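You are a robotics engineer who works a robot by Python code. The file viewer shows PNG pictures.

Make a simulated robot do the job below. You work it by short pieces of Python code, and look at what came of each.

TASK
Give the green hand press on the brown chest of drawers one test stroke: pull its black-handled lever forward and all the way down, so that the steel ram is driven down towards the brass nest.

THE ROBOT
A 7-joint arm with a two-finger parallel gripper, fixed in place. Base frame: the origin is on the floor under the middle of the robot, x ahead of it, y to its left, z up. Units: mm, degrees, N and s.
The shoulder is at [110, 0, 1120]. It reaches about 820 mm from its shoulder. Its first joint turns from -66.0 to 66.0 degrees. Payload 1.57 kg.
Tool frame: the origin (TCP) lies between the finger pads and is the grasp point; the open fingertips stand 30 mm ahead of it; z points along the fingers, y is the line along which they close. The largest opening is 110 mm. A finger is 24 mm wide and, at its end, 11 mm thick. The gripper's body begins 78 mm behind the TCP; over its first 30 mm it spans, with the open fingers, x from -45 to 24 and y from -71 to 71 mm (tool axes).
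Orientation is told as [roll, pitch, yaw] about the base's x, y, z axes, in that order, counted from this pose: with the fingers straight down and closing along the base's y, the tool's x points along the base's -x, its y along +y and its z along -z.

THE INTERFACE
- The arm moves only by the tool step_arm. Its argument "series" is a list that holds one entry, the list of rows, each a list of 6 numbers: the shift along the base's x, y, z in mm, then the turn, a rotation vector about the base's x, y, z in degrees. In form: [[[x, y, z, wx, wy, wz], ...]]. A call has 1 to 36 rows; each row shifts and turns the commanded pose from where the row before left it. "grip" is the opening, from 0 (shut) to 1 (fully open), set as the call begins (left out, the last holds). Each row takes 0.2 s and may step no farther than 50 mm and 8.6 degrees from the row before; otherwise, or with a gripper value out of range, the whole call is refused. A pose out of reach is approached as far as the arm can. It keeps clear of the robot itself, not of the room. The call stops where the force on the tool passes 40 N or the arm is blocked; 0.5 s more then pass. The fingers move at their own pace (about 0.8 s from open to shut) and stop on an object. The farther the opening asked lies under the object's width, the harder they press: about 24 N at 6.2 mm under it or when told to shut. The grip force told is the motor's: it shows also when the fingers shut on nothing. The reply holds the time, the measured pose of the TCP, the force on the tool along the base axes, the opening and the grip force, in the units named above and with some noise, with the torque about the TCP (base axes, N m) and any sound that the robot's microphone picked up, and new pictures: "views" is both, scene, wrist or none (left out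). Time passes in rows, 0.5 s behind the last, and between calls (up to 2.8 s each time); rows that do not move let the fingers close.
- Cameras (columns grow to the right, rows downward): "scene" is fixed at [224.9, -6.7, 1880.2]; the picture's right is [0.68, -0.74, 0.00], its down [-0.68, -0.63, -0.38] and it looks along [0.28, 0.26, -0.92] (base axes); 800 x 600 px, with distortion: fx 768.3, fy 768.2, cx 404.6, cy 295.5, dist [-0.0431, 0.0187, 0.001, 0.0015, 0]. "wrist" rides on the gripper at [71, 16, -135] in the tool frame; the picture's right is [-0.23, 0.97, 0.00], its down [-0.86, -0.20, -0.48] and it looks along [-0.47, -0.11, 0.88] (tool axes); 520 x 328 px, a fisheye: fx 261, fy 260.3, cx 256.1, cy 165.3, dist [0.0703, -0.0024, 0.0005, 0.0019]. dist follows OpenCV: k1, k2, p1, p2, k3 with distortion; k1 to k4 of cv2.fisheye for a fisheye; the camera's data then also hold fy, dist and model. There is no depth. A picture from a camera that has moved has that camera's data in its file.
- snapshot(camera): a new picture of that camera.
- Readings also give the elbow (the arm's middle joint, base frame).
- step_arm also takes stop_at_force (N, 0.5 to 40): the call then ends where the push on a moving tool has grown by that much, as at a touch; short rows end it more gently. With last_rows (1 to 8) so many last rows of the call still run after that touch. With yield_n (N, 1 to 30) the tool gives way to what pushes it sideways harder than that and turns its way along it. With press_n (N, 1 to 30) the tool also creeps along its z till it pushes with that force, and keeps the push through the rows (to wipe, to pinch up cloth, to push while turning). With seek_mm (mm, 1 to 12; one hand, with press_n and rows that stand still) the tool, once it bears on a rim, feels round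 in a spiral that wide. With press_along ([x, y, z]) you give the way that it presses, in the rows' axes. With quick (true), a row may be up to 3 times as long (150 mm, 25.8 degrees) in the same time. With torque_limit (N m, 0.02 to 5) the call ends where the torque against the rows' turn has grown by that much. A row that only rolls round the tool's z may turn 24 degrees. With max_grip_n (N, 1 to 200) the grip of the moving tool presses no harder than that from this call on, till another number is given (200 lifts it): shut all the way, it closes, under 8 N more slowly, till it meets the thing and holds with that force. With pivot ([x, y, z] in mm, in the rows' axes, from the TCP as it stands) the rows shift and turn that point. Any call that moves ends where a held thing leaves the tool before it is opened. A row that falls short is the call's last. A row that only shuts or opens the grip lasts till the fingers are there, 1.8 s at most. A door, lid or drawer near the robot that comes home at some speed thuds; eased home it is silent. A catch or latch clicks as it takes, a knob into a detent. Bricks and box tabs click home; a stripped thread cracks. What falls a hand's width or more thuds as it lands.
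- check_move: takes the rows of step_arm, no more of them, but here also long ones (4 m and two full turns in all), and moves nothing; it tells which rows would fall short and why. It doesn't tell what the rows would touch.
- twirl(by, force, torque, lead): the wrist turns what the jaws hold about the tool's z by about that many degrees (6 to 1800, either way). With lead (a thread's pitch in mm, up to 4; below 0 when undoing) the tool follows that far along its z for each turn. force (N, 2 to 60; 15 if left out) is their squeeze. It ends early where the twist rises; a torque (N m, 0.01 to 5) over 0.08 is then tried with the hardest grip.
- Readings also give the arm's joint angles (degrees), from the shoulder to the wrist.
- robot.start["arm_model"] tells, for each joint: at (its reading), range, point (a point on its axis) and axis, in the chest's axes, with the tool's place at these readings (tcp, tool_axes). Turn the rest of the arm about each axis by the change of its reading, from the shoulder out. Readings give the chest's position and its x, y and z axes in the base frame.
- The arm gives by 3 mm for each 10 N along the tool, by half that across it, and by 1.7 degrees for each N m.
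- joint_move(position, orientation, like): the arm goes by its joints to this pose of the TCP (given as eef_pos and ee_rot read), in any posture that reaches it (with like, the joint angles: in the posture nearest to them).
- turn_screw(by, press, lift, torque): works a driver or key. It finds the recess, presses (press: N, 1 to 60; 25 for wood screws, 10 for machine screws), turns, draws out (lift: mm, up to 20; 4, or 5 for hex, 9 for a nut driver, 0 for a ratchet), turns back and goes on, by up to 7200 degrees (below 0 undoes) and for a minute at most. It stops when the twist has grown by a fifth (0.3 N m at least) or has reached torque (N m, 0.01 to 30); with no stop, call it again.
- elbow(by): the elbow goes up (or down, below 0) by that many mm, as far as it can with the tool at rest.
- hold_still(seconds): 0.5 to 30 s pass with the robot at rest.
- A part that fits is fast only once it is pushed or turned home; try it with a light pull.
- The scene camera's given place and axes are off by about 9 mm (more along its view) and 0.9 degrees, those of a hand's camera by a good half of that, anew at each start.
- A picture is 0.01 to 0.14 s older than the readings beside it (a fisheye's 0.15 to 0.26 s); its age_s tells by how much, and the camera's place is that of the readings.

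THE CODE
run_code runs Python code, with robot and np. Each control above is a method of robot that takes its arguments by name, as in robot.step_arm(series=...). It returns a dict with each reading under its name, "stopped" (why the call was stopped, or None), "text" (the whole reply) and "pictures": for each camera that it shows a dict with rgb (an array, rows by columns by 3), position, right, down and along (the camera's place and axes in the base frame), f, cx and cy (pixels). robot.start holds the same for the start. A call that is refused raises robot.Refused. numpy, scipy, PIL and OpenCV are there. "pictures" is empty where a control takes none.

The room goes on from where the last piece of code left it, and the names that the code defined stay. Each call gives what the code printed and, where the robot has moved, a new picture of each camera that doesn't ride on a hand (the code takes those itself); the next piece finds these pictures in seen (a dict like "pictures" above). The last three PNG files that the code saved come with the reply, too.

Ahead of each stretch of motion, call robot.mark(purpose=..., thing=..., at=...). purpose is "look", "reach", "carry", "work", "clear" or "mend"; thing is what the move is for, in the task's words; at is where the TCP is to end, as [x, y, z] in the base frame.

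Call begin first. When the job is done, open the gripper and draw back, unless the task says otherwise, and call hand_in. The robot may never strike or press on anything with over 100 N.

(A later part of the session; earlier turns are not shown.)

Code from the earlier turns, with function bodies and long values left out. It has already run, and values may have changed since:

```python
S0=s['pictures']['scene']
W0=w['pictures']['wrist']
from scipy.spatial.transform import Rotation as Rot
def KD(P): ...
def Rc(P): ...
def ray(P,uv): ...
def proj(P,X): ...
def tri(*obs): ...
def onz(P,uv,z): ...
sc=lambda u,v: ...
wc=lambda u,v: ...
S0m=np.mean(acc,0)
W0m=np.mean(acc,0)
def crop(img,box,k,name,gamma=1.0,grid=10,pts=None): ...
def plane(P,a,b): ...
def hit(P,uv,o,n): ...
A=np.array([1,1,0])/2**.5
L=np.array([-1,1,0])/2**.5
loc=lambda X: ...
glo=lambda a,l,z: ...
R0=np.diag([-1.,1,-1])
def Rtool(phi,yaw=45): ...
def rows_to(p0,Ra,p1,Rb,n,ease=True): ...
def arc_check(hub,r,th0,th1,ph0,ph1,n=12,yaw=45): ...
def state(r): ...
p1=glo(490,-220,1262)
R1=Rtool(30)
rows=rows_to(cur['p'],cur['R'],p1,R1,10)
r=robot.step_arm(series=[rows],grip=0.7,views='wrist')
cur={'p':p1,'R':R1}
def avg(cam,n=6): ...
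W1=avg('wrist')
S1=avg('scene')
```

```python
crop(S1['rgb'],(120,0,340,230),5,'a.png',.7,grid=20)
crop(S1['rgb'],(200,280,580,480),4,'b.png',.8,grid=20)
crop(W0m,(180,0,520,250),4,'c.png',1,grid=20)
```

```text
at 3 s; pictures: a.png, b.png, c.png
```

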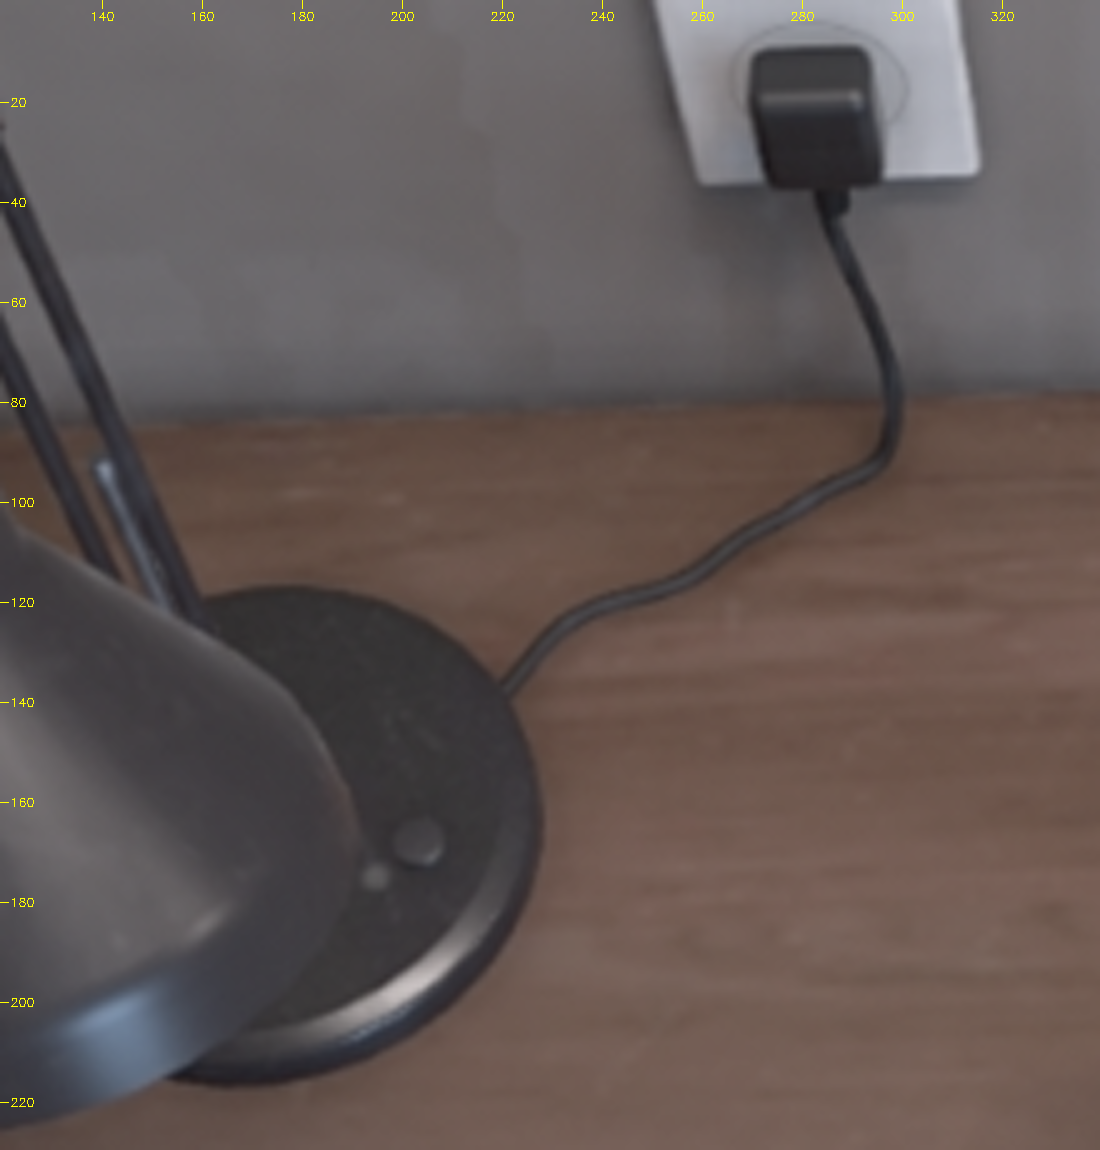

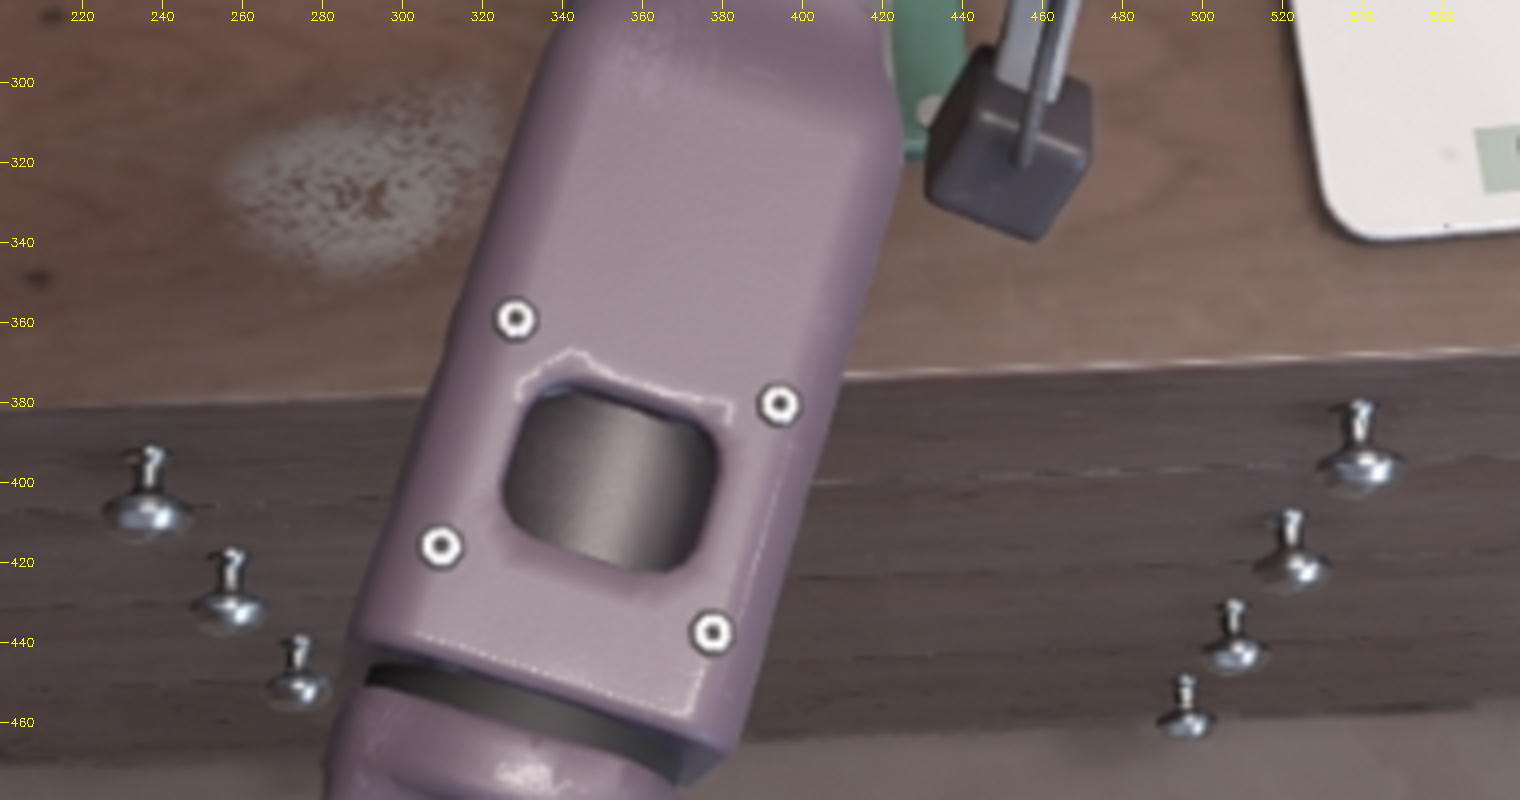

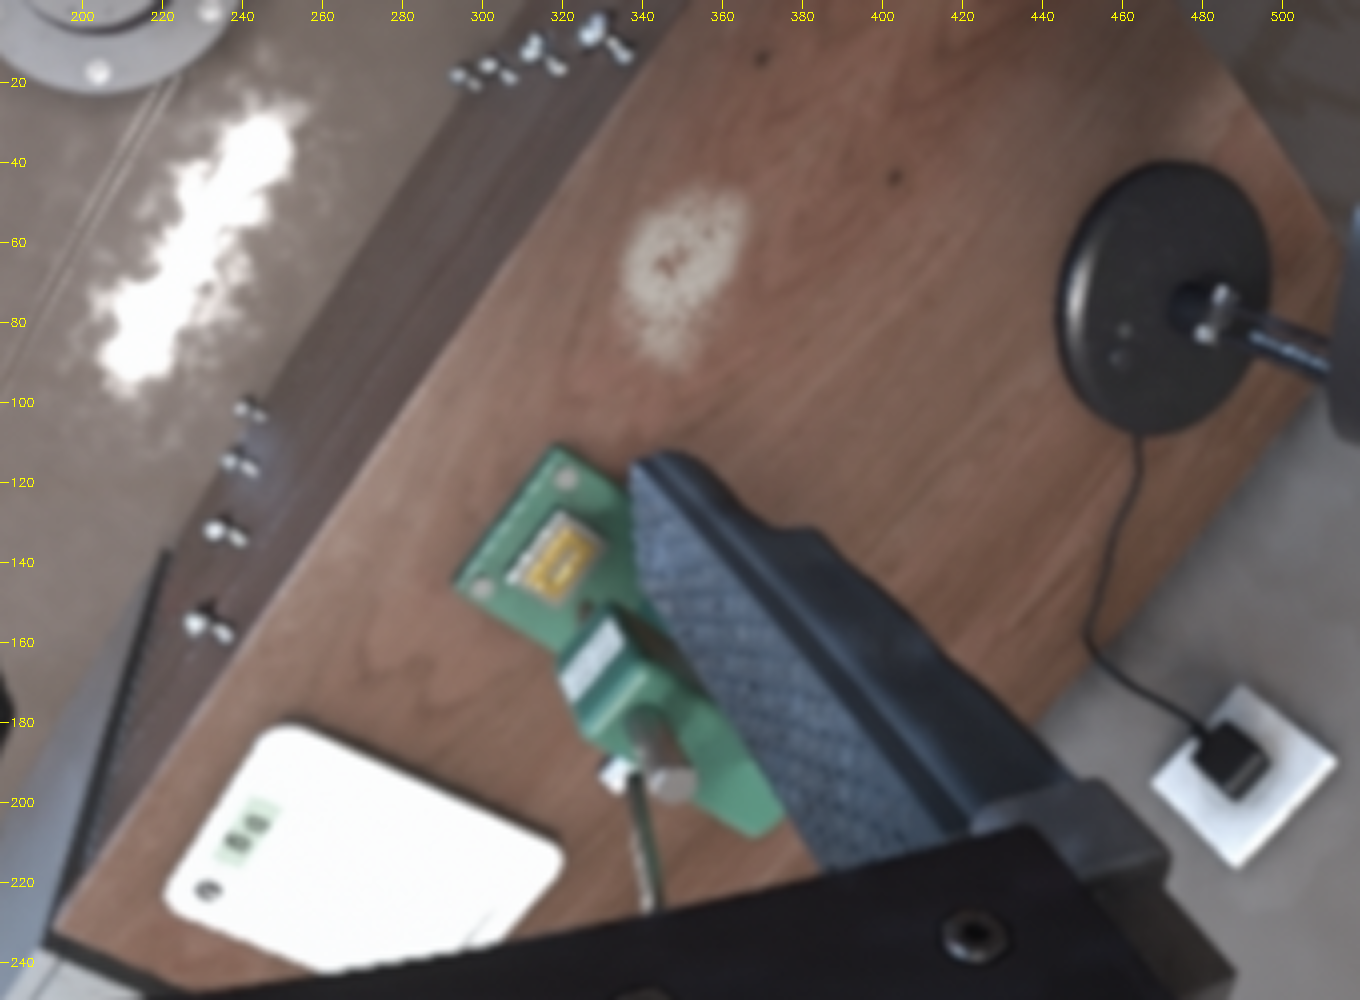

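```python
from scipy.optimize import least_squares
views={'S':S0,'W0':W0,'W1':W1}
obs={
'T':{'S':(629.2,314.3),'W1':(95.3,26.3),'W0':(231.5,222)},
'0':{'S':(583.3,317),'W1':(123.3,13),'W0':(243.7,205.5)},
'g':{'S':(597,318),'W1':(114,15.5),'W0':(239,210)},
'c1':{'S':(603.2,105.2),'W1':(168,132.2)},'c2':{'S':(651.3,107.6),'W1':(144.5,137.1)},
'c3':{'S':(657.7,177.6),'W1':(122.7,107.3)},'c4':{'S':(607.3,175),'W1':(149.3,100.4)},
'corner':{'S':(710.5,362.3),'W1':(38.3,17),'W0':(192.8,231.5)},
'grey':{'S':(668.8,67.3),'W1':(145.5,153.5)},
'r1':{'S':(731.8,147),'W1':(97.5,131.7)},'r2':{'S':(739,183),'W1':(82.5,117.3)},
'ram':{'S':(406.5,222.8),'W1':(283.7,63.3),'W0':(347.7,195.3)},
'top':{'S':(453.1,165.6),'W1':(256.5,151.2)},
'b1':{'S':(429.3,234),'W1':(250.6,40.6)},'b2':{'S':(433.2,307.7),'W0':(299.9,146.5)},
'l1':{'S':(420.7,261.3),'W1':(259.5,26),'W0':(323,175.3)},'l2':{'S':(420.3,268.5),'W1':(257.2,18.2),'W0':(319.3,168.7)},
'l3':{'W1':(285.5,20.7),'W0':(336,160.3)},'l4':{'W1':(282.7,12.7),'W0':(332,153.7)},
'led':{'S':(194.5,174.8),'W0':(460.5,82),'W1':(401.3,56)},
'btn':{'S':(203.5,167.7),'W0':(459.7,88.7),'W1':(396.5,60)},
'so1':{'S':(315.5,34.5),'W0':(467.3,195)},'so2':{'S':(259.3,36.5),'W0':(489.7,170.3)},
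'knot':{'S':(209,349),'W0':(370,14)},'stain':{'S':(290,328.5),'W0':(347,65)},
'k1':{'S':(540.3,396.3),'W0':(229,154.7)},'k2':{'S':(236.3,408),'W0':(328,7.3)},
'hub':{'S':(431,227.2),'W1':(255,54.5),'W0':(336.5,191.5)},
'hubend':{'S':(439.3,227),'W1':(247.8,55.8),'W0':(332.5,196.3)},
}
ontable=['c1','c2','c3','c4','corner','knot','stain']
def adj(P,d):
    Q=dict(P);R=Rc(P);U,_,V=np.linalg.svd(R);R=U@V
    Q['position']=np.array(P['position'])+R@d[:3];R=R@Rot.from_rotvec(d[3:],degrees=True).as_matrix()
    Q['right'],Q['down'],Q['along']=R.T;return Q
def BA():
    names=list(obs);X0=np.array([tri(*[(views[v],uv) for v,uv in obs[n].items()])[0] for n in names])
    wv=[v for v in views if v!='S'];nc=12+6*len(wv)
    def cams(x):
        C={'S':adj(views['S'],x[:6])}
        for i,v in enumerate(wv): C[v]=adj(views[v],x[6:12]+x[12+6*i:18+6*i])
        return C
    def f(x):
        C=cams(x);X=dict(zip(names,x[nc:].reshape(-1,3)))
        res=[x[:6]/np.array([5,5,8,.55,.55,.55]),x[6:12]/np.array([3,3,4,.3,.3,.3]),x[12:nc]/np.tile([.7,.7,.7,.1,.1,.1],len(wv))]
        for n in names:
            for v,uv in obs[n].items(): res.append((proj(C[v],X[n])[0]-uv)/(1.2 if n.startswith('hub') else .5))
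        zs=np.array([X[n][2] for n in ontable]);res.append((zs-zs.mean())/.7)
        return np.concatenate(res)
    o=least_squares(f,np.r_[np.zeros(nc),X0.ravel()],loss='soft_l1',f_scale=1.5)
    C=cams(o.x);X=dict(zip(names,o.x[nc:].reshape(-1,3)))
    sd=np.sqrt(np.diag(np.linalg.inv(o.jac.T@o.jac)))[nc:].reshape(-1,3)
    print(o.cost,o.x[:nc])
    for i,n in enumerate(names): print(n,loc(X[n]),sd[i],[round(float(np.linalg.norm(proj(C[v],X[n])[0]-uv)),1) for v,uv in obs[n].items()])
    return C,X,o.x
C,X,xs=BA()
```

```text
9.054473091193827 [-2.17 -0.25  3.38 -0.82  0.14 -0.01 -3.91  0.1   2.34  0.02 -0.01 -0.08 -0.07 -0.18  0.01  0.03  0.01 -0.01 -0.1   0.19  0.06 -0.03 -0.01 -0.  ]
T [ 514.8  -494.32  867.98] [5.68 4.08 9.2 ] [0.0, 0.1, 0.1]
0 [ 513.88 -429.35  867.25] [5.06 3.64 9.33] [0.1, 0.2, 0.1]
g [ 511.26 -448.3   867.51] [5.21 3.77 9.28] [0.0, 0.1, 0.1]
c1 [ 879.21 -513.08  849.23] [8.9  4.23 9.23] [0.1, 0.1]
c2 [ 872.27 -589.84  849.22] [9.7  4.21 9.23] [0.2, 0.4]
c3 [ 743.06 -578.7   849.22] [8.36 3.96 9.23] [0.0, 0.1]
c4 [ 750.08 -501.25  849.17] [7.57 3.74 9.23] [0.2, 0.5]
corner [ 445.66 -604.33  849.17] [6.07 5.49 9.19] [0.0, 0.2, 0.3]
grey [ 952.84 -633.98  845.62] [12.06  4.64 10.98] [0.1, 0.3]
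r1 [ 791.04 -702.63  854.47] [10.81  4.51 10.31] [0.2, 0.3]
r2 [ 723.41 -698.5   858.72] [10.13  4.66 10.28] [0.3, 0.6]
ram [ 556.99 -182.15 1090.29] [2.39 2.65 5.66] [0.2, 0.2, 0.4]
top [ 563.85 -229.39 1201.06] [2.81 2.73 4.56] [0.0, 0.0]
b1 [ 641.64 -219.31  886.85] [ 5.75  5.03 13.91] [0.1, 0.1]
b2 [ 533.65 -219.51  873.9 ] [ 3.57  3.01 10.06] [0.1, 0.1]
l1 [ 539.11 -198.91 1022.93] [2.65 2.74 6.79] [0.5, 0.1, 0.7]
l2 [ 538.59 -199.12 1000.78] [2.63 2.71 7.03] [0.1, 0.1, 0.0]
l3 [ 540.2  -164.23 1022.87] [2.41 2.77 6.68] [0.3, 0.4]
l4 [ 538.53 -163.66 1001.44] [2.43 2.77 6.98] [0.1, 0.1]
led [763.22 128.21 872.04] [2.44 6.67 9.26] [0.2, 0.1, 0.2]
btn [773.34 115.2  873.58] [2.53 6.71 9.29] [0.3, 0.2, 0.3]
so1 [942.1  -62.98 962.7 ] [5.44 7.32 8.77] [0.1, 0.2]
so2 [941.31  20.56 963.72] [4.69 8.01 8.75] [0.0, 0.1]
knot [493.86  97.25 849.21] [2.81 4.25 9.23] [0.1, 0.2]
stain [519.28 -16.93 849.22] [2.28 3.63 9.23] [0.4, 0.6]
k1 [ 431.41 -379.52  750.46] [ 4.56  3.93 11.82] [0.0, 0.1]
k2 [432.42  76.72 748.11] [ 3.31  6.88 21.49] [0.1, 0.1]
hub [ 587.96 -214.38 1015.31] [4.4  3.65 9.17] [0.1, 0.2, 0.1]
hubend [ 586.05 -224.77 1018.21] [4.52 3.6  9.21] [0.3, 0.6, 0.4]
at 3 s; pictures: none, as the robot has not moved
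```

```python
hb,e=tri((C['S'],(442.6,193.5)),(C['W1'],(256,100.6)));print(loc(hb),e)
top=X['top'];hub=glo(587,-214.4,1017)
h=(top-hub)/np.linalg.norm(top-hub);print(loc(h),np.linalg.norm(top-hub),loc((top-hb)/np.linalg.norm(top-hb)),np.linalg.norm(top-hb))
print('punch',loc(tri((C['W0'],(325.5,151)),(C['W1'],(266.5,8.5)))[0]))
o,d=ray(C['W0'],(319.5,140.5));print('nest',loc(o+d*(557-o@A)/(d@A)))
yt=L-(L@h)*h;yt/=np.linalg.norm(yt)
Rh=Rot.from_matrix(np.stack([np.cross(yt,h),yt,h],1))
g0=top-22*h
def pose(dth,delta,hub_=None):
    H=hub if hub_ is None else hub_
    Q=Rot.from_rotvec(-L*dth,degrees=True)
    return H+Q.apply(g0-H),Q*Rh*Rot.from_euler('y',-delta,degrees=True)
def path_rows(poses,start=None):
    p,R=start if start else (cur['p'],cur['R']);rows=[]
    for q,Q in poses:
        rows.append(list(map(float,np.r_[q-p,(Q*R.inv()).as_rotvec(degrees=True)])));p,R=q,Q
    return rows
for d0 in (0,5,10,20):
    print(d0,robot.check_move(series=[path_rows([pose(t,d0) for t in range(0,121,5)])])['text'])
for pm in (50,55,60,65):
    print(pm,robot.check_move(series=[path_rows([pose(t,min(5,pm-t)) for t in range(0,131,5)])])['text'])
```

```text
[ 575.15 -223.03 1123.55] [0.1, 0.1]
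[-0.12 -0.08  0.99] 186.11956043943078 [-0.14 -0.08  0.99] 78.58827489939796
punch [ 555.94 -180.47  941.49]
nest [ 557.   -181.59  885.56]
0 would fall short: row 16, 17, 18, 19, 20, 21, 22, 23, 24, 25 (row 16: joint 6, 7 at its end (1 is at the shoulder); short by 5.0 mm and 2.0 degrees; another posture of the arm reaches the last pose)
5 would fall short: row 16, 17, 18, 19, 20, 21, 22, 23, 24, 25 (row 16: joint 6, 7 at its end (1 is at the shoulder); short by 15.0 mm and 5.0 degrees; another posture of the arm reaches the last pose)
10 would fall short: row 15, 16, 17, 18, 19, 20, 21, 22, 23, 24, 25 (row 15: joint 6, 7 at its end (1 is at the shoulder); short by 10.0 mm and 3.0 degrees; another posture of the arm reaches the last pose)
20 would fall short: row 14, 15, 16, 17, 18, 19, 20, 21, 22, 23, 24, 25 (row 14: joint 6, 7 at its end (1 is at the shoulder); short by 13.0 mm and 5.0 degrees; no clear posture reaches the last pose from here; it does with the tool turned by [-2.0, 14.0, -6.0] degrees about the base axes)
50 every row is in reach
55 every row is in reach
60 every row is in reach
65 every row is in reach
at 3 s; pictures: scene
```

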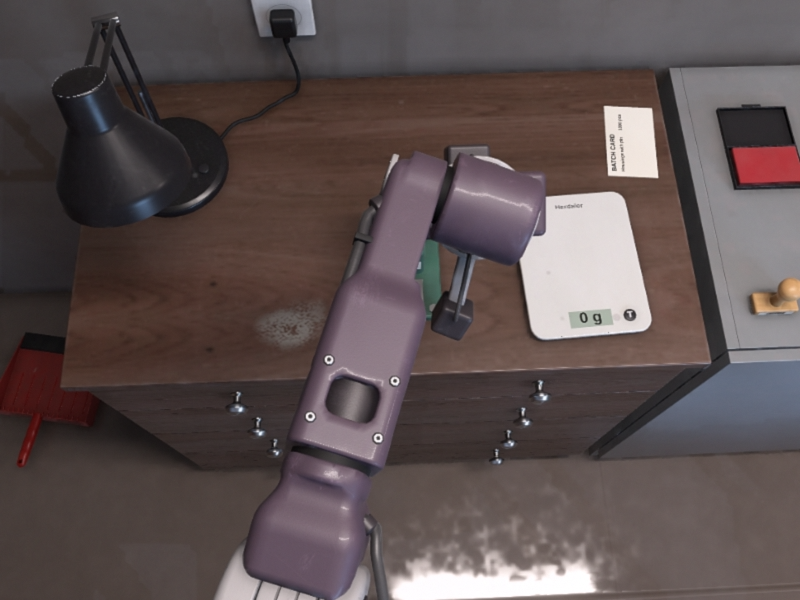

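```python
p1,R1=pose(0,5)
rows=rows_to(cur['p'],cur['R'],p1,R1,9)
robot.mark(purpose='reach',thing='black handle of the lever',at=[float(x) for x in p1])
r=robot.step_arm(series=[rows],grip=0.5)
cur={'p':p1,'R':R1}
print(p1,R1.as_euler('xyz',degrees=True));print(r['text'])
W2=avg('wrist');C2=adj(W2,xs[6:12])
crop(W2['rgb'],(130,0,400,270),4,'w2.png',.8,grid=20,pts=proj(C2,[top,hb,hub,X['ram'],X['b2'],X['l1'],X['l4']]))
```

```text
[ 561.58  239.68 1179.31] [  4.69 -12.15  44.59]
time_s: 4.7
eef_pos: [562.0, 241.6, 1179.0]
ee_rot: [4.7, -12.1, 44.6]
contact_force: [0.7, 0.1, 0.8]
torque: [0.03, 0.0, -0.03]
width: 54.8
finger_force: 0.0
joint angles: [-28.6, 37.5, 2.8, 48.2, 5.7, 83.7, -14.5]
elbow: [309.8, 111.1, 1370.5]
joints allow a turn about the tool's z of: [200.0, -170.0]
chest position: [109.9, 0.1, 1120.2]
chest axes: [[1.0, 0.0, 0.0], [0.0, 1.0, 0.0], [0.0, 0.0, 1.0]]
at 5 s; pictures: scene, w2.png
```

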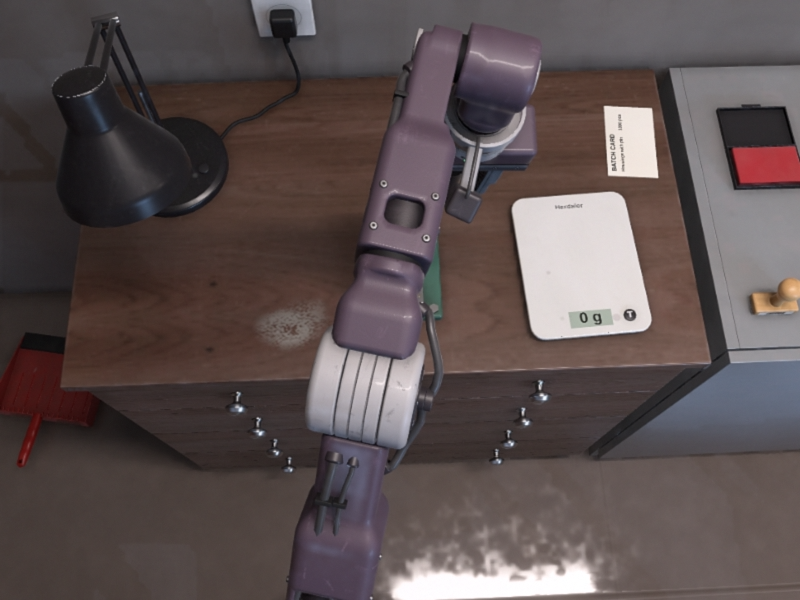

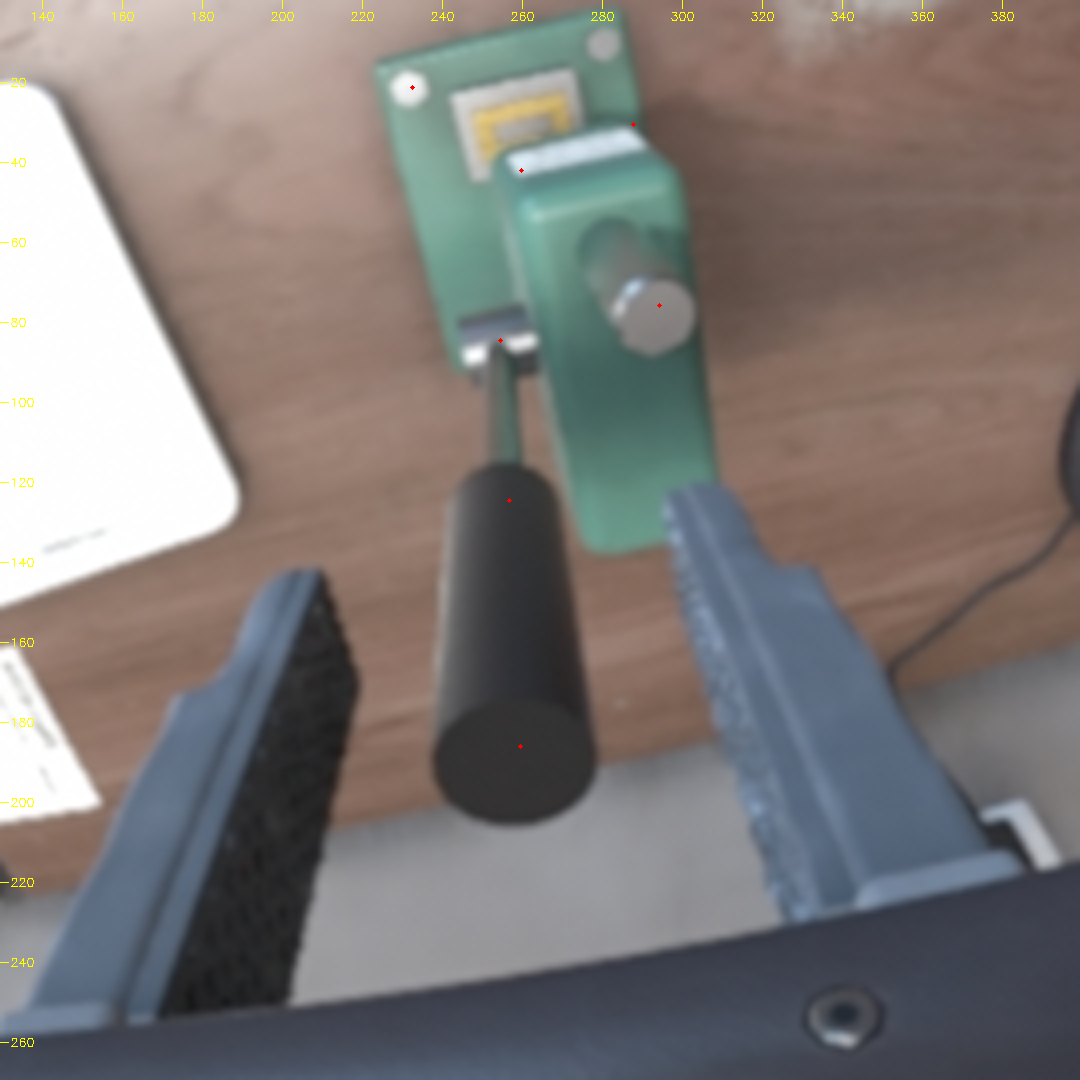

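```python
views['W2']=W2
q=lambda u,v:(130+u/4-.5,v/4-.5)
for n,uv in {'top':q(515,763),'ram':q(654,316),'b2':q(409,88),'l1':q(517,175),'l2':q(505,154),'l3':q(647,150),'l4':q(630,127),'c1':q(103,805),'hub':q(500,343),'hubend':q(462,349)}.items(): obs[n]['W2']=uv
obs['b3']={'W2':q(603,44),'W0':(321,119.2)}
obs['hb']={'S':(442.6,193.5),'W1':(256,100.6),'W2':q(507,508)}
C,X,xs=BA()
p,R=state(r);Rt=R.as_matrix()@R0
for n in ('top','hb','hub'): print(n,Rt.T@(X[n]-p))
pts=[p+Rt@np.array([x,y,z]) for y in(-27.4,27.4) for x in(-12,12) for z in (30,15,0,-20,-40)]
crop(W2['rgb'],(130,0,400,270),4,'w2.png',.8,grid=20,pts=proj(C['W2'],pts))
```

```text
16.008106038120594 [-2.44 -2.12  2.87 -0.89  0.17 -0.11 -3.7  -1.62  3.68 -0.16  0.03 -0.13  0.07 -0.18 -0.04  0.04  0.02 -0.   -0.54  0.63  0.03  0.04 -0.02 -0.03
  0.27 -0.5   0.11 -0.13  0.01  0.02]
T [ 516.88 -496.01  865.12] [4.97 3.66 7.24] [0.0, 0.1, 0.2]
0 [ 515.88 -430.8   864.28] [4.48 3.3  7.37] [0.1, 0.2, 0.1]
g [ 513.28 -449.83  864.54] [4.6  3.41 7.32] [0.1, 0.1, 0.1]
c1 [ 882.28 -513.96  846.11] [7.49 3.6  7.19] [0.2, 0.5, 1.0]
c2 [ 875.78 -591.4   846.21] [8.15 3.68 7.2 ] [0.2, 0.5]
c3 [ 746.15 -580.46  846.2 ] [7.08 3.53 7.2 ] [0.1, 0.2]
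c4 [ 753.03 -502.66  846.15] [6.41 3.3  7.2 ] [0.2, 0.4]
corner [ 447.67 -606.7   846.13] [5.29 4.8  7.15] [0.0, 0.2, 0.3]
grey [ 954.38 -634.16  845.43] [10.56  4.08  9.45] [0.1, 0.2]
r1 [ 793.41 -703.82  853.2 ] [9.4  4.01 8.71] [0.2, 0.3]
r2 [ 725.96 -700.1   856.95] [8.81 4.14 8.64] [0.3, 0.6]
ram [ 560.48 -182.42 1085.59] [2.   2.13 3.71] [0.0, 0.4, 0.7, 0.3]
top [ 566.95 -229.78 1198.45] [2.51 2.38 3.52] [0.3, 0.4, 0.4]
b1 [ 643.09 -219.68  885.16] [ 5.4   4.6  12.41] [0.1, 0.1]
b2 [ 535.22 -220.14  871.07] [2.59 2.47 6.23] [0.0, 0.1, 0.1]
l1 [ 541.21 -199.34 1019.42] [2.12 2.21 4.23] [0.3, 0.1, 0.6, 0.1]
l2 [ 540.18 -199.53  998.11] [2.16 2.24 4.45] [0.2, 0.1, 0.1, 0.2]
l3 [ 542.27 -164.48 1019.15] [1.96 2.16 4.16] [0.3, 0.3, 0.1]
l4 [ 540.23 -163.88  998.27] [2.   2.18 4.33] [0.0, 0.1, 0.1]
led [764.93 128.97 869.13] [2.27 5.15 7.44] [0.3, 0.1, 0.4]
btn [775.07 115.91 870.76] [2.34 5.14 7.4 ] [0.2, 0.2, 0.1]
so1 [943.6  -62.45 961.23] [4.83 5.99 7.37] [0.1, 0.2]
so2 [942.76  21.23 962.06] [4.21 6.53 7.37] [0.1, 0.1]
knot [494.82  97.61 846.16] [2.22 3.43 7.2 ] [0.1, 0.2]
stain [520.53 -16.86 846.18] [2.01 3.   7.2 ] [0.4, 0.6]
k1 [ 433.03 -381.14  746.66] [4.13 3.61 9.58] [0.0, 0.0]
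k2 [434.52  78.09 738.75] [ 2.61  6.83 21.44] [0.1, 0.2]
hub [ 589.19 -214.33 1013.78] [3.27 2.9  6.73] [0.5, 0.2, 0.1, 0.4]
hubend [ 587.19 -224.92 1016.55] [3.4  2.88 6.86] [0.7, 0.6, 0.3, 0.3]
b3 [ 535.62 -143.6   871.05] [2.23 2.4  6.12] [0.2, 0.2]
hb [ 577.77 -223.24 1120.36] [2.52 2.38 4.26] [0.2, 0.1, 0.2]
top [ -2.85  -1.64 -19.48]
hb [ 2.99 -1.49 59.41]
hub [ 14.23  -1.27 166.38]
at 5 s; pictures: w2.png
```

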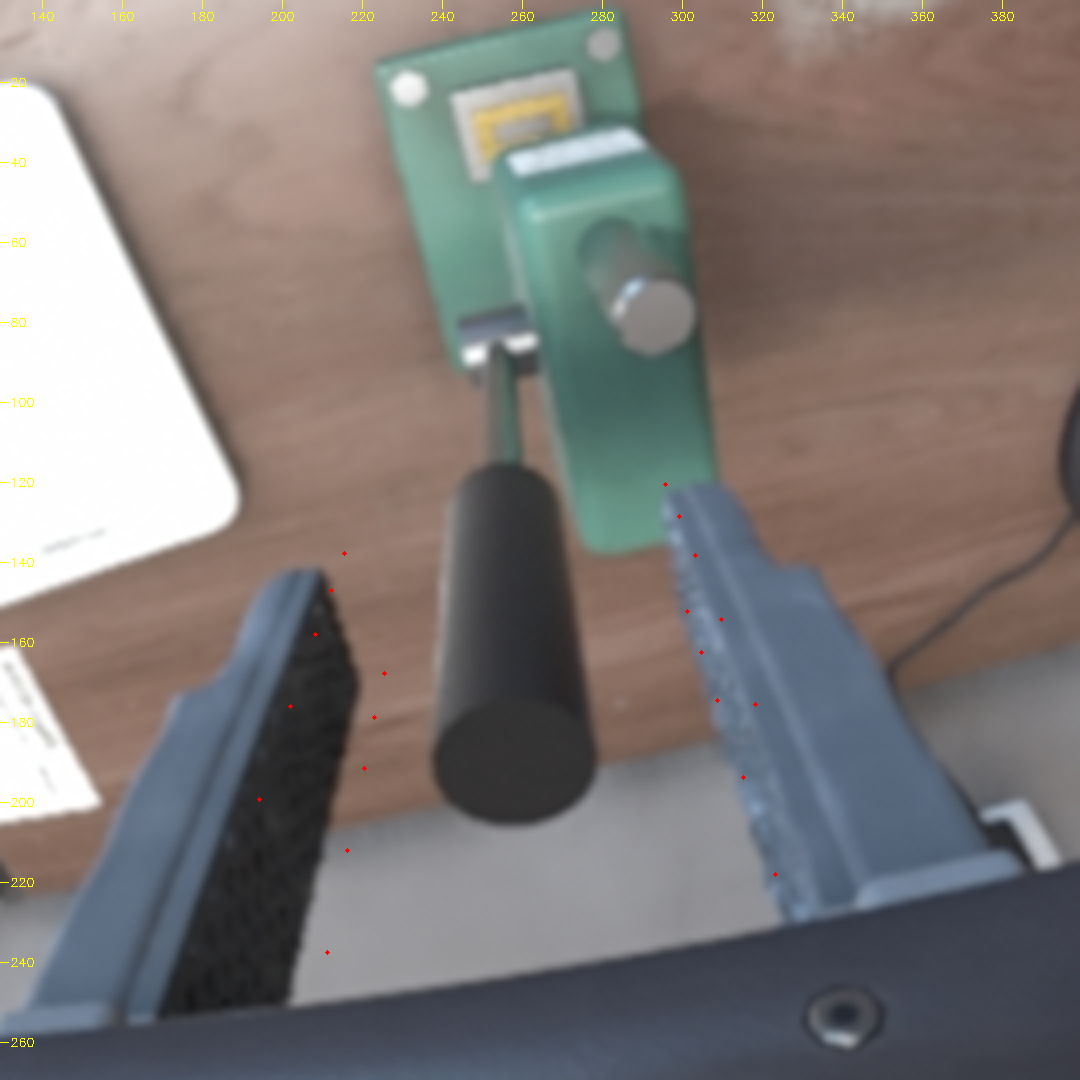

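```python
hub=glo(587.5,-213.5,1015)
def rep(r,dth):
    p,R=state(r);F=np.array(r['contact_force'],float);u=p-hub;u-=L*(u@L);rad=np.linalg.norm(u);u/=rad;t=np.cross(-L,u)
    print(f"cmd {dth} ang {np.degrees(np.arctan2(-u@A,u[2])):.1f} r {rad:.1f} loc {loc(p)} Ft {F@t:.1f} Fr {F@u:.1f} Fl {F@L:.1f} Tq {loc(np.array(r['torque'],float))} w {r['width']} ff {r['finger_force']} stop {r['stopped']}")
robot.mark(purpose='reach',thing='black handle of the lever',at=[float(x) for x in cur['p']])
r=robot.step_arm(series=[[[0]*6]],grip=0)
print(r['text']);rep(r,0)
if 16<r['width']<25 and np.linalg.norm(r['contact_force'])<15:
    ps=[pose(t,5) for t in (1,3,6,9,12,15,18,21,23.5,25)]
    robot.mark(purpose='work',thing='black-handled lever of the hand press',at=[float(x) for x in ps[-1][0]])
    r=robot.step_arm(series=[path_rows(ps)])
    cur={'p':ps[-1][0],'R':ps[-1][1]}
    print(r['text']);rep(r,25)
    W3=avg('wrist');C3=adj(W3,xs[6:12])
    crop(W3['rgb'],(130,0,400,270),4,'w3.png',.8,grid=20,pts=proj(C3,[X['hub'],X['ram'],X['b2'],X['l1'],X['l4']]))
```

```text
time_s: 5.7
eef_pos: [561.6, 242.0, 1179.1]
ee_rot: [4.7, -12.1, 44.6]
contact_force: [-2.6, 1.7, 0.2]
mean force: [-0.61, 0.69, 0.26]
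torque: [-0.05, 0.12, 0.02]
width: 21.8
finger_force: 23.9
joint angles: [-28.7, 37.5, 2.8, 48.3, 5.8, 83.6, -14.4]
elbow: [307.9, 109.7, 1371.5]
joints allow a turn about the tool's z of: [200.0, -170.0]
chest position: [109.9, 0.1, 1120.2]
chest axes: [[1.0, 0.0, 0.0], [0.0, 1.0, 0.0], [0.0, 0.0, 1.0]]
cmd 0 ang 6.7 r 165.2 loc [ 568.23 -225.99 1179.1 ] Ft 0.6 Fr 0.3 Fl 3.0 Tq [0.05 0.12 0.02] w 21.8 ff 23.9 stop None
time_s: 8.0
eef_pos: [513.9, 194.5, 1153.6]
ee_rot: [4.5, -37.6, 44.8]
contact_force: [-3.5, 6.4, 2.6]
torque: [0.19, -0.26, -0.08]
width: 21.8
finger_force: 24.2
joint angles: [-16.8, 12.7, 5.3, 102.5, 30.7, 35.3, -45.5]
elbow: [205.8, 33.0, 1442.3]
joints allow a turn about the tool's z of: [230.0, -210.0]
chest position: [109.8, 0.3, 1120.2]
chest axes: [[1.0, 0.0, 0.0001], [0.0, 1.0, -0.0002], [-0.0001, 0.0002, 1.0]]
cmd 25 ang 32.0 r 163.4 loc [ 500.91 -225.85 1153.6 ] Ft -3.1 Fr 1.1 Fl 7.0 Tq [-0.05 -0.32 -0.08] w 21.8 ff 24.2 stop None
at 8 s; pictures: scene, w3.png
```

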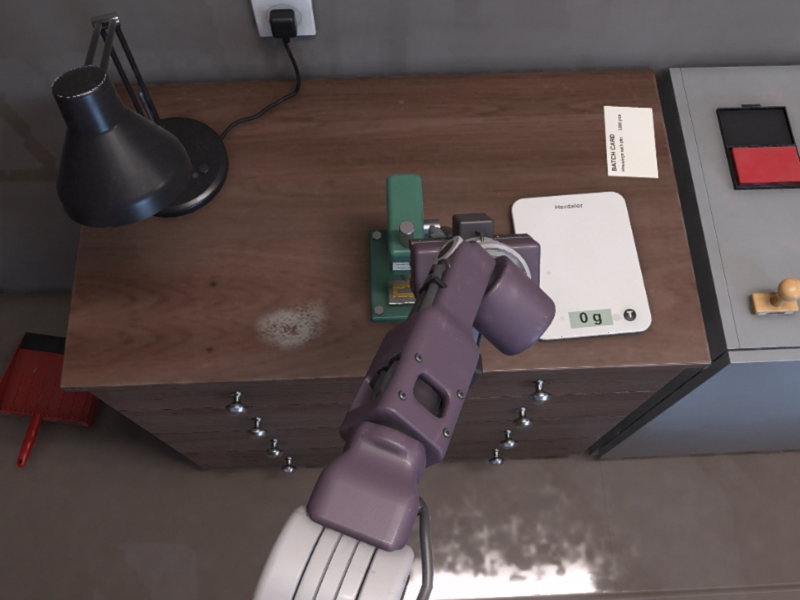

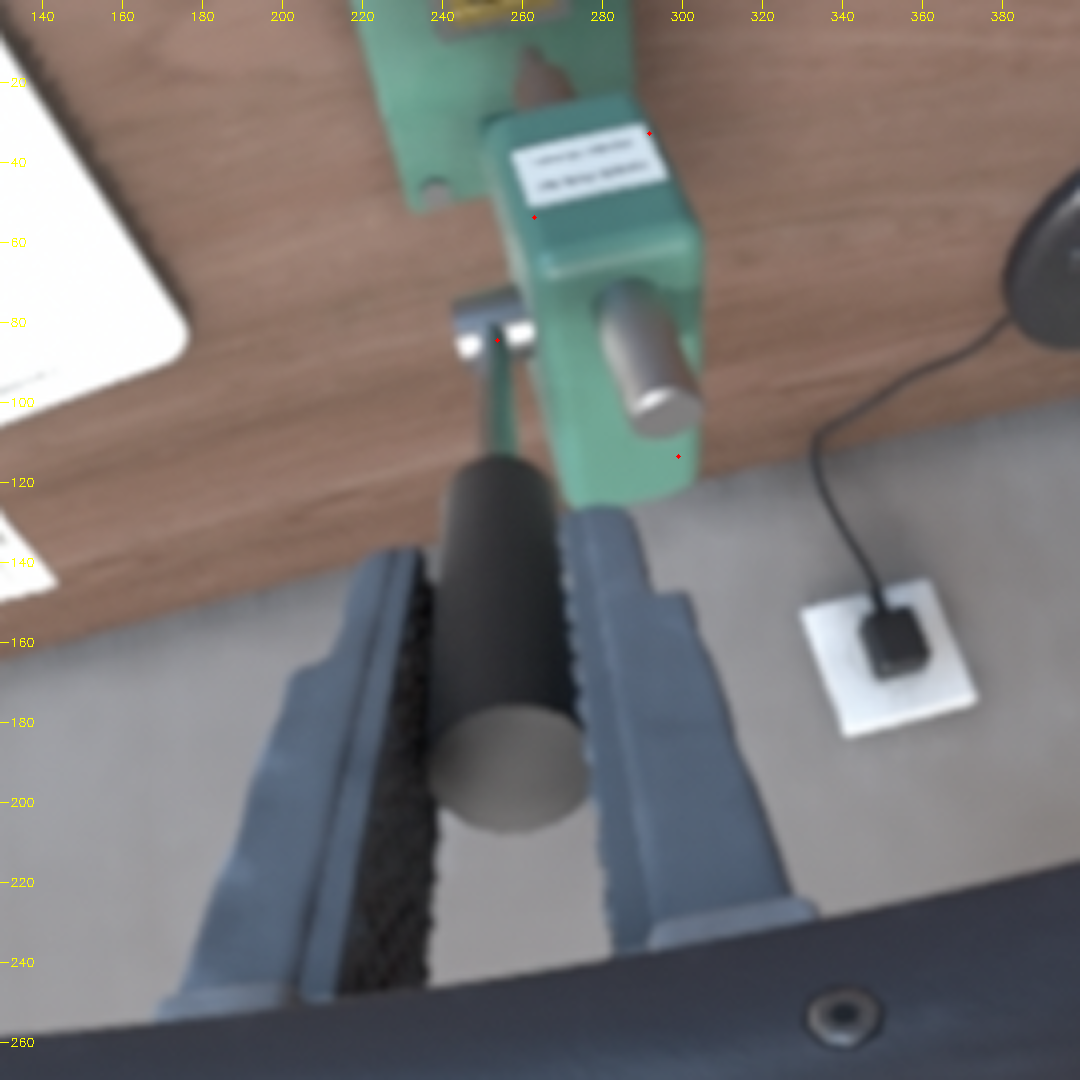

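```python
def pose2(t,delta,dl=0,dr=0):
    p,R=pose(t,delta);u=p-hub;u-=L*(u@L);u/=np.linalg.norm(u)
    return p+L*dl+u*dr,R
ts=np.linspace(25,55,19)[1:]
ps=[pose2(t,5,np.interp(t,[25,32,55],[0,1.2,1.7])) for t in ts]
rows=path_rows(ps)
print(robot.check_move(series=[rows])['text'])
robot.mark(purpose='work',thing='black-handled lever of the hand press',at=[float(x) for x in ps[-1][0]])
r=robot.step_arm(series=[rows],stop_at_force=16)
cur={'p':ps[-1][0],'R':ps[-1][1]}
print(r['text']);rep(r,55);print(loc(cur['p']))
W4=avg('wrist');C4=adj(W4,xs[6:12])
crop(W4['rgb'],(130,0,400,270),4,'w4.png',.8,grid=20,pts=proj(C4,[X['hub'],X['ram'],X['b2'],X['l1'],X['l4']]))
```

```text
every row is in reach
time_s: 12.0
eef_pos: [472.1, 152.4, 1093.6]
ee_rot: [5.6, -67.5, 43.7]
contact_force: [0.2, 1.2, 2.9]
torque: [0.06, -0.17, -0.04]
width: 21.8
finger_force: 23.7
joint angles: [15.2, 23.7, 8.0, 138.2, 114.0, 56.1, -161.2]
elbow: [263.8, -37.9, 1417.0]
joints allow a turn about the tool's z of: [360.0, -10.0]
chest position: [109.8, 0.1, 1120.2]
chest axes: [[1.0, 0.0, 0.0001], [0.0, 1.0, 0.0], [-0.0001, 0.0, 1.0]]
cmd 55 ang 61.7 r 165.7 loc [ 441.59 -226.06 1093.6 ] Ft -3.0 Fr 0.5 Fl 0.7 Tq [-0.08 -0.16 -0.04] w 21.8 ff 23.7 stop None
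[ 440.91 -225.92 1092.11]
at 12 s; pictures: scene, w4.png
```

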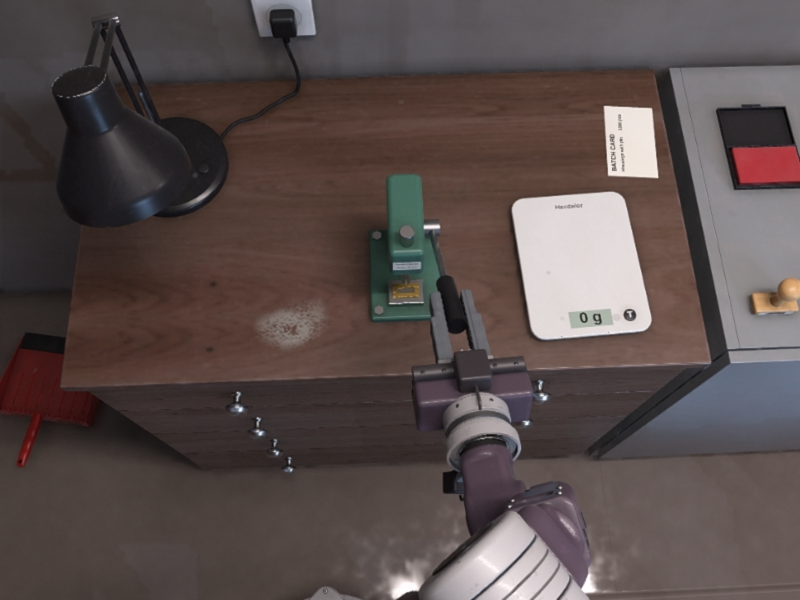

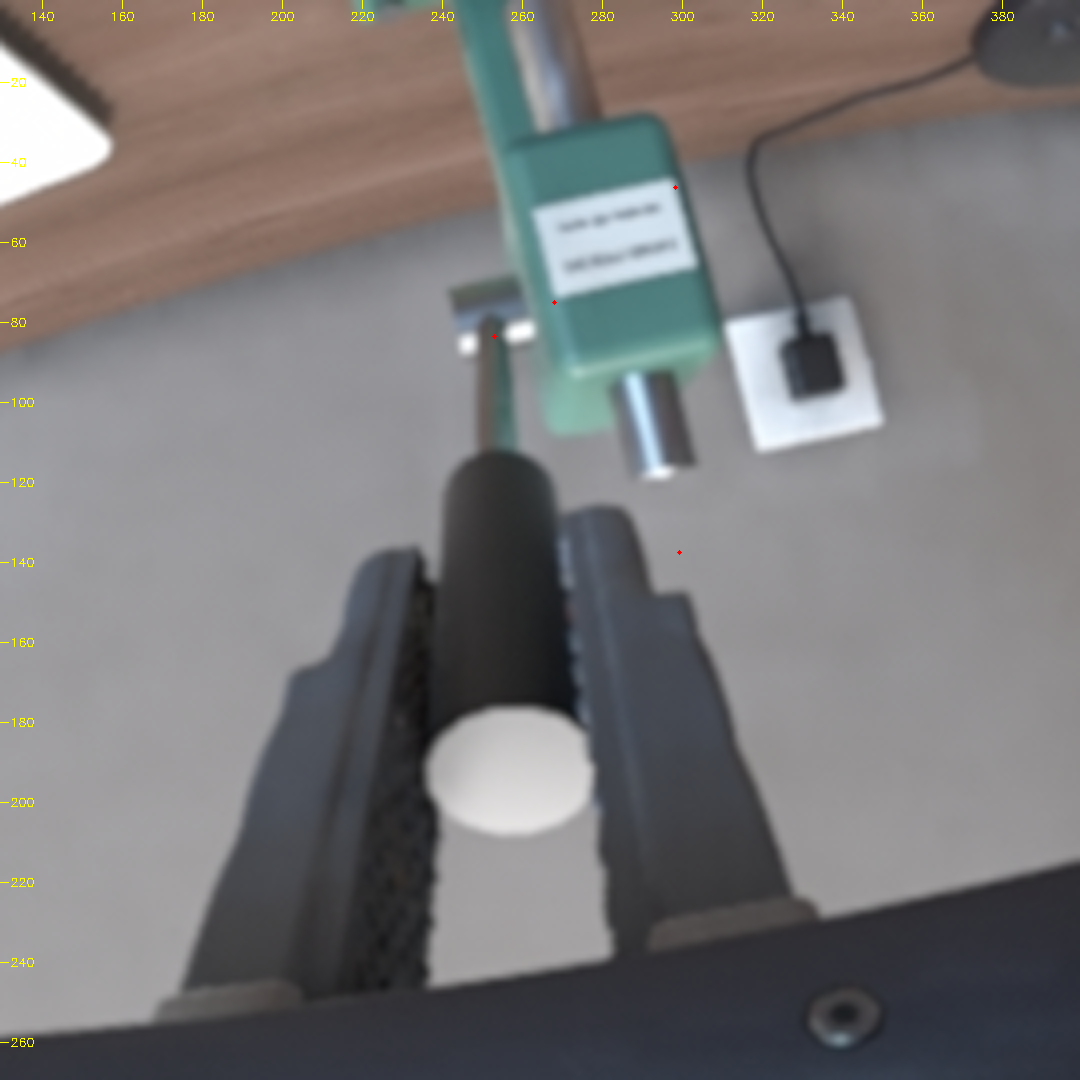

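```python
S4=avg('scene')
crop(S4['rgb'],(360,200,500,350),7,'s4.png',.8)
W4=avg('wrist',16)
crop(W4['rgb'][::-1,::-1],(520-320,328-125,520-235,328),8,'w4.png',1,grid=0)
def ona(P,uv,a):
    o,d=ray(P,uv);return loc(o+d*(a-o@A)/(d@A))
print(ona(C3,q(665,412),560),ona(C4,q(662,470),560),ona(C4,q(645,378),560))
for pm in (50,55,60,65):
    ts=np.arange(58,141,3)
    ps=[pose2(t,np.interp(t,[55,80],[60,pm])-t,1.7) for t in ts]
    print(pm,robot.check_move(series=[path_rows(ps)])['text'])
```

```text
[ 560.   -182.09 1073.04] [ 560.   -181.8  1063.87] [ 560.   -180.19 1039.8 ]
50 every row is in reach
55 every row is in reach
60 every row is in reach
65 every row is in reach
at 12 s; pictures: scene, s4.png, w4.png
```

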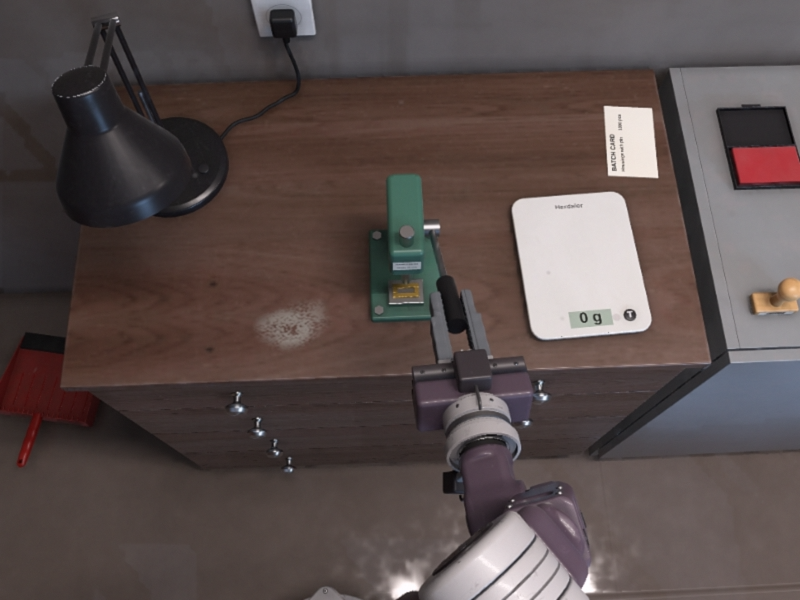

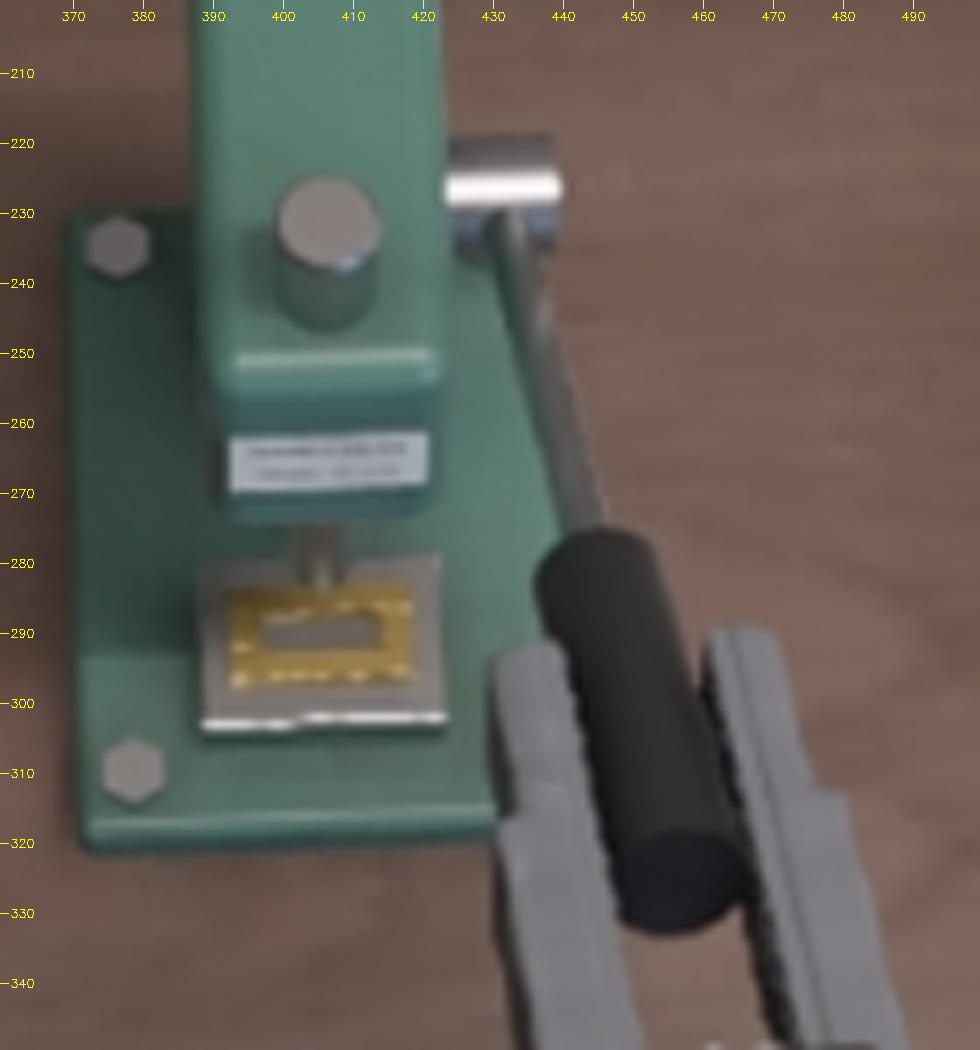

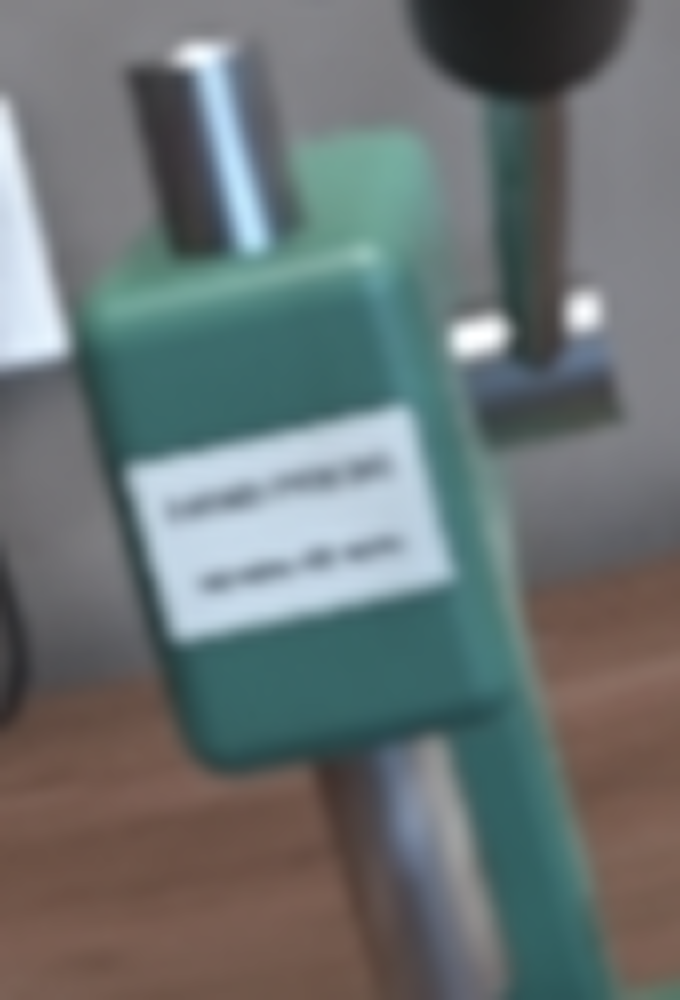

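```python
ts=np.linspace(55,88,21)[1:]
ps=[pose2(t,60-t,1.7) for t in ts]
rows=path_rows(ps)
robot.mark(purpose='work',thing='black-handled lever of the hand press',at=[float(x) for x in ps[-1][0]])
r=robot.step_arm(series=[rows],stop_at_force=16)
cur={'p':ps[-1][0],'R':ps[-1][1]}
print(r['text']);rep(r,88);print(loc(cur['p']))
W5=avg('wrist');C5=adj(W5,xs[6:12])
crop(W5['rgb'],(130,0,400,270),4,'w5.png',.8,grid=20,pts=proj(C5,[X['hub'],X['ram'],X['b2'],X['l1'],X['l4']]))
S5=avg('scene')
crop(S5['rgb'],(360,200,500,390),6,'s5.png',.8)
```

```text
time_s: 16.5
eef_pos: [455.6, 138.7, 1000.1]
ee_rot: [-1.4, -67.5, 50.7]
contact_force: [-5.5, -8.1, 2.3]
torque: [0.19, -0.04, 0.05]
width: 21.8
finger_force: 23.8
joint angles: [-17.5, 53.5, -40.9, 143.7, 117.4, 99.6, -173.1]
elbow: [383.3, 67.0, 1305.7]
joints allow a turn about the tool's z of: [360.0, -10.0]
chest position: [109.8, -0.1, 1120.2]
chest axes: [[1.0, 0.0, 0.0001], [0.0, 1.0, 0.0002], [-0.0001, -0.0002, 1.0]]
cmd 88 ang 95.1 r 167.9 loc [ 420.23 -224.08 1000.1 ] Ft -3.1 Fr 9.4 Fl -1.8 Tq [ 0.11 -0.16  0.05] w 21.8 ff 23.8 stop None
[ 422.56 -225.92  999.83]
at 17 s; pictures: scene, w5.png, s5.png
```

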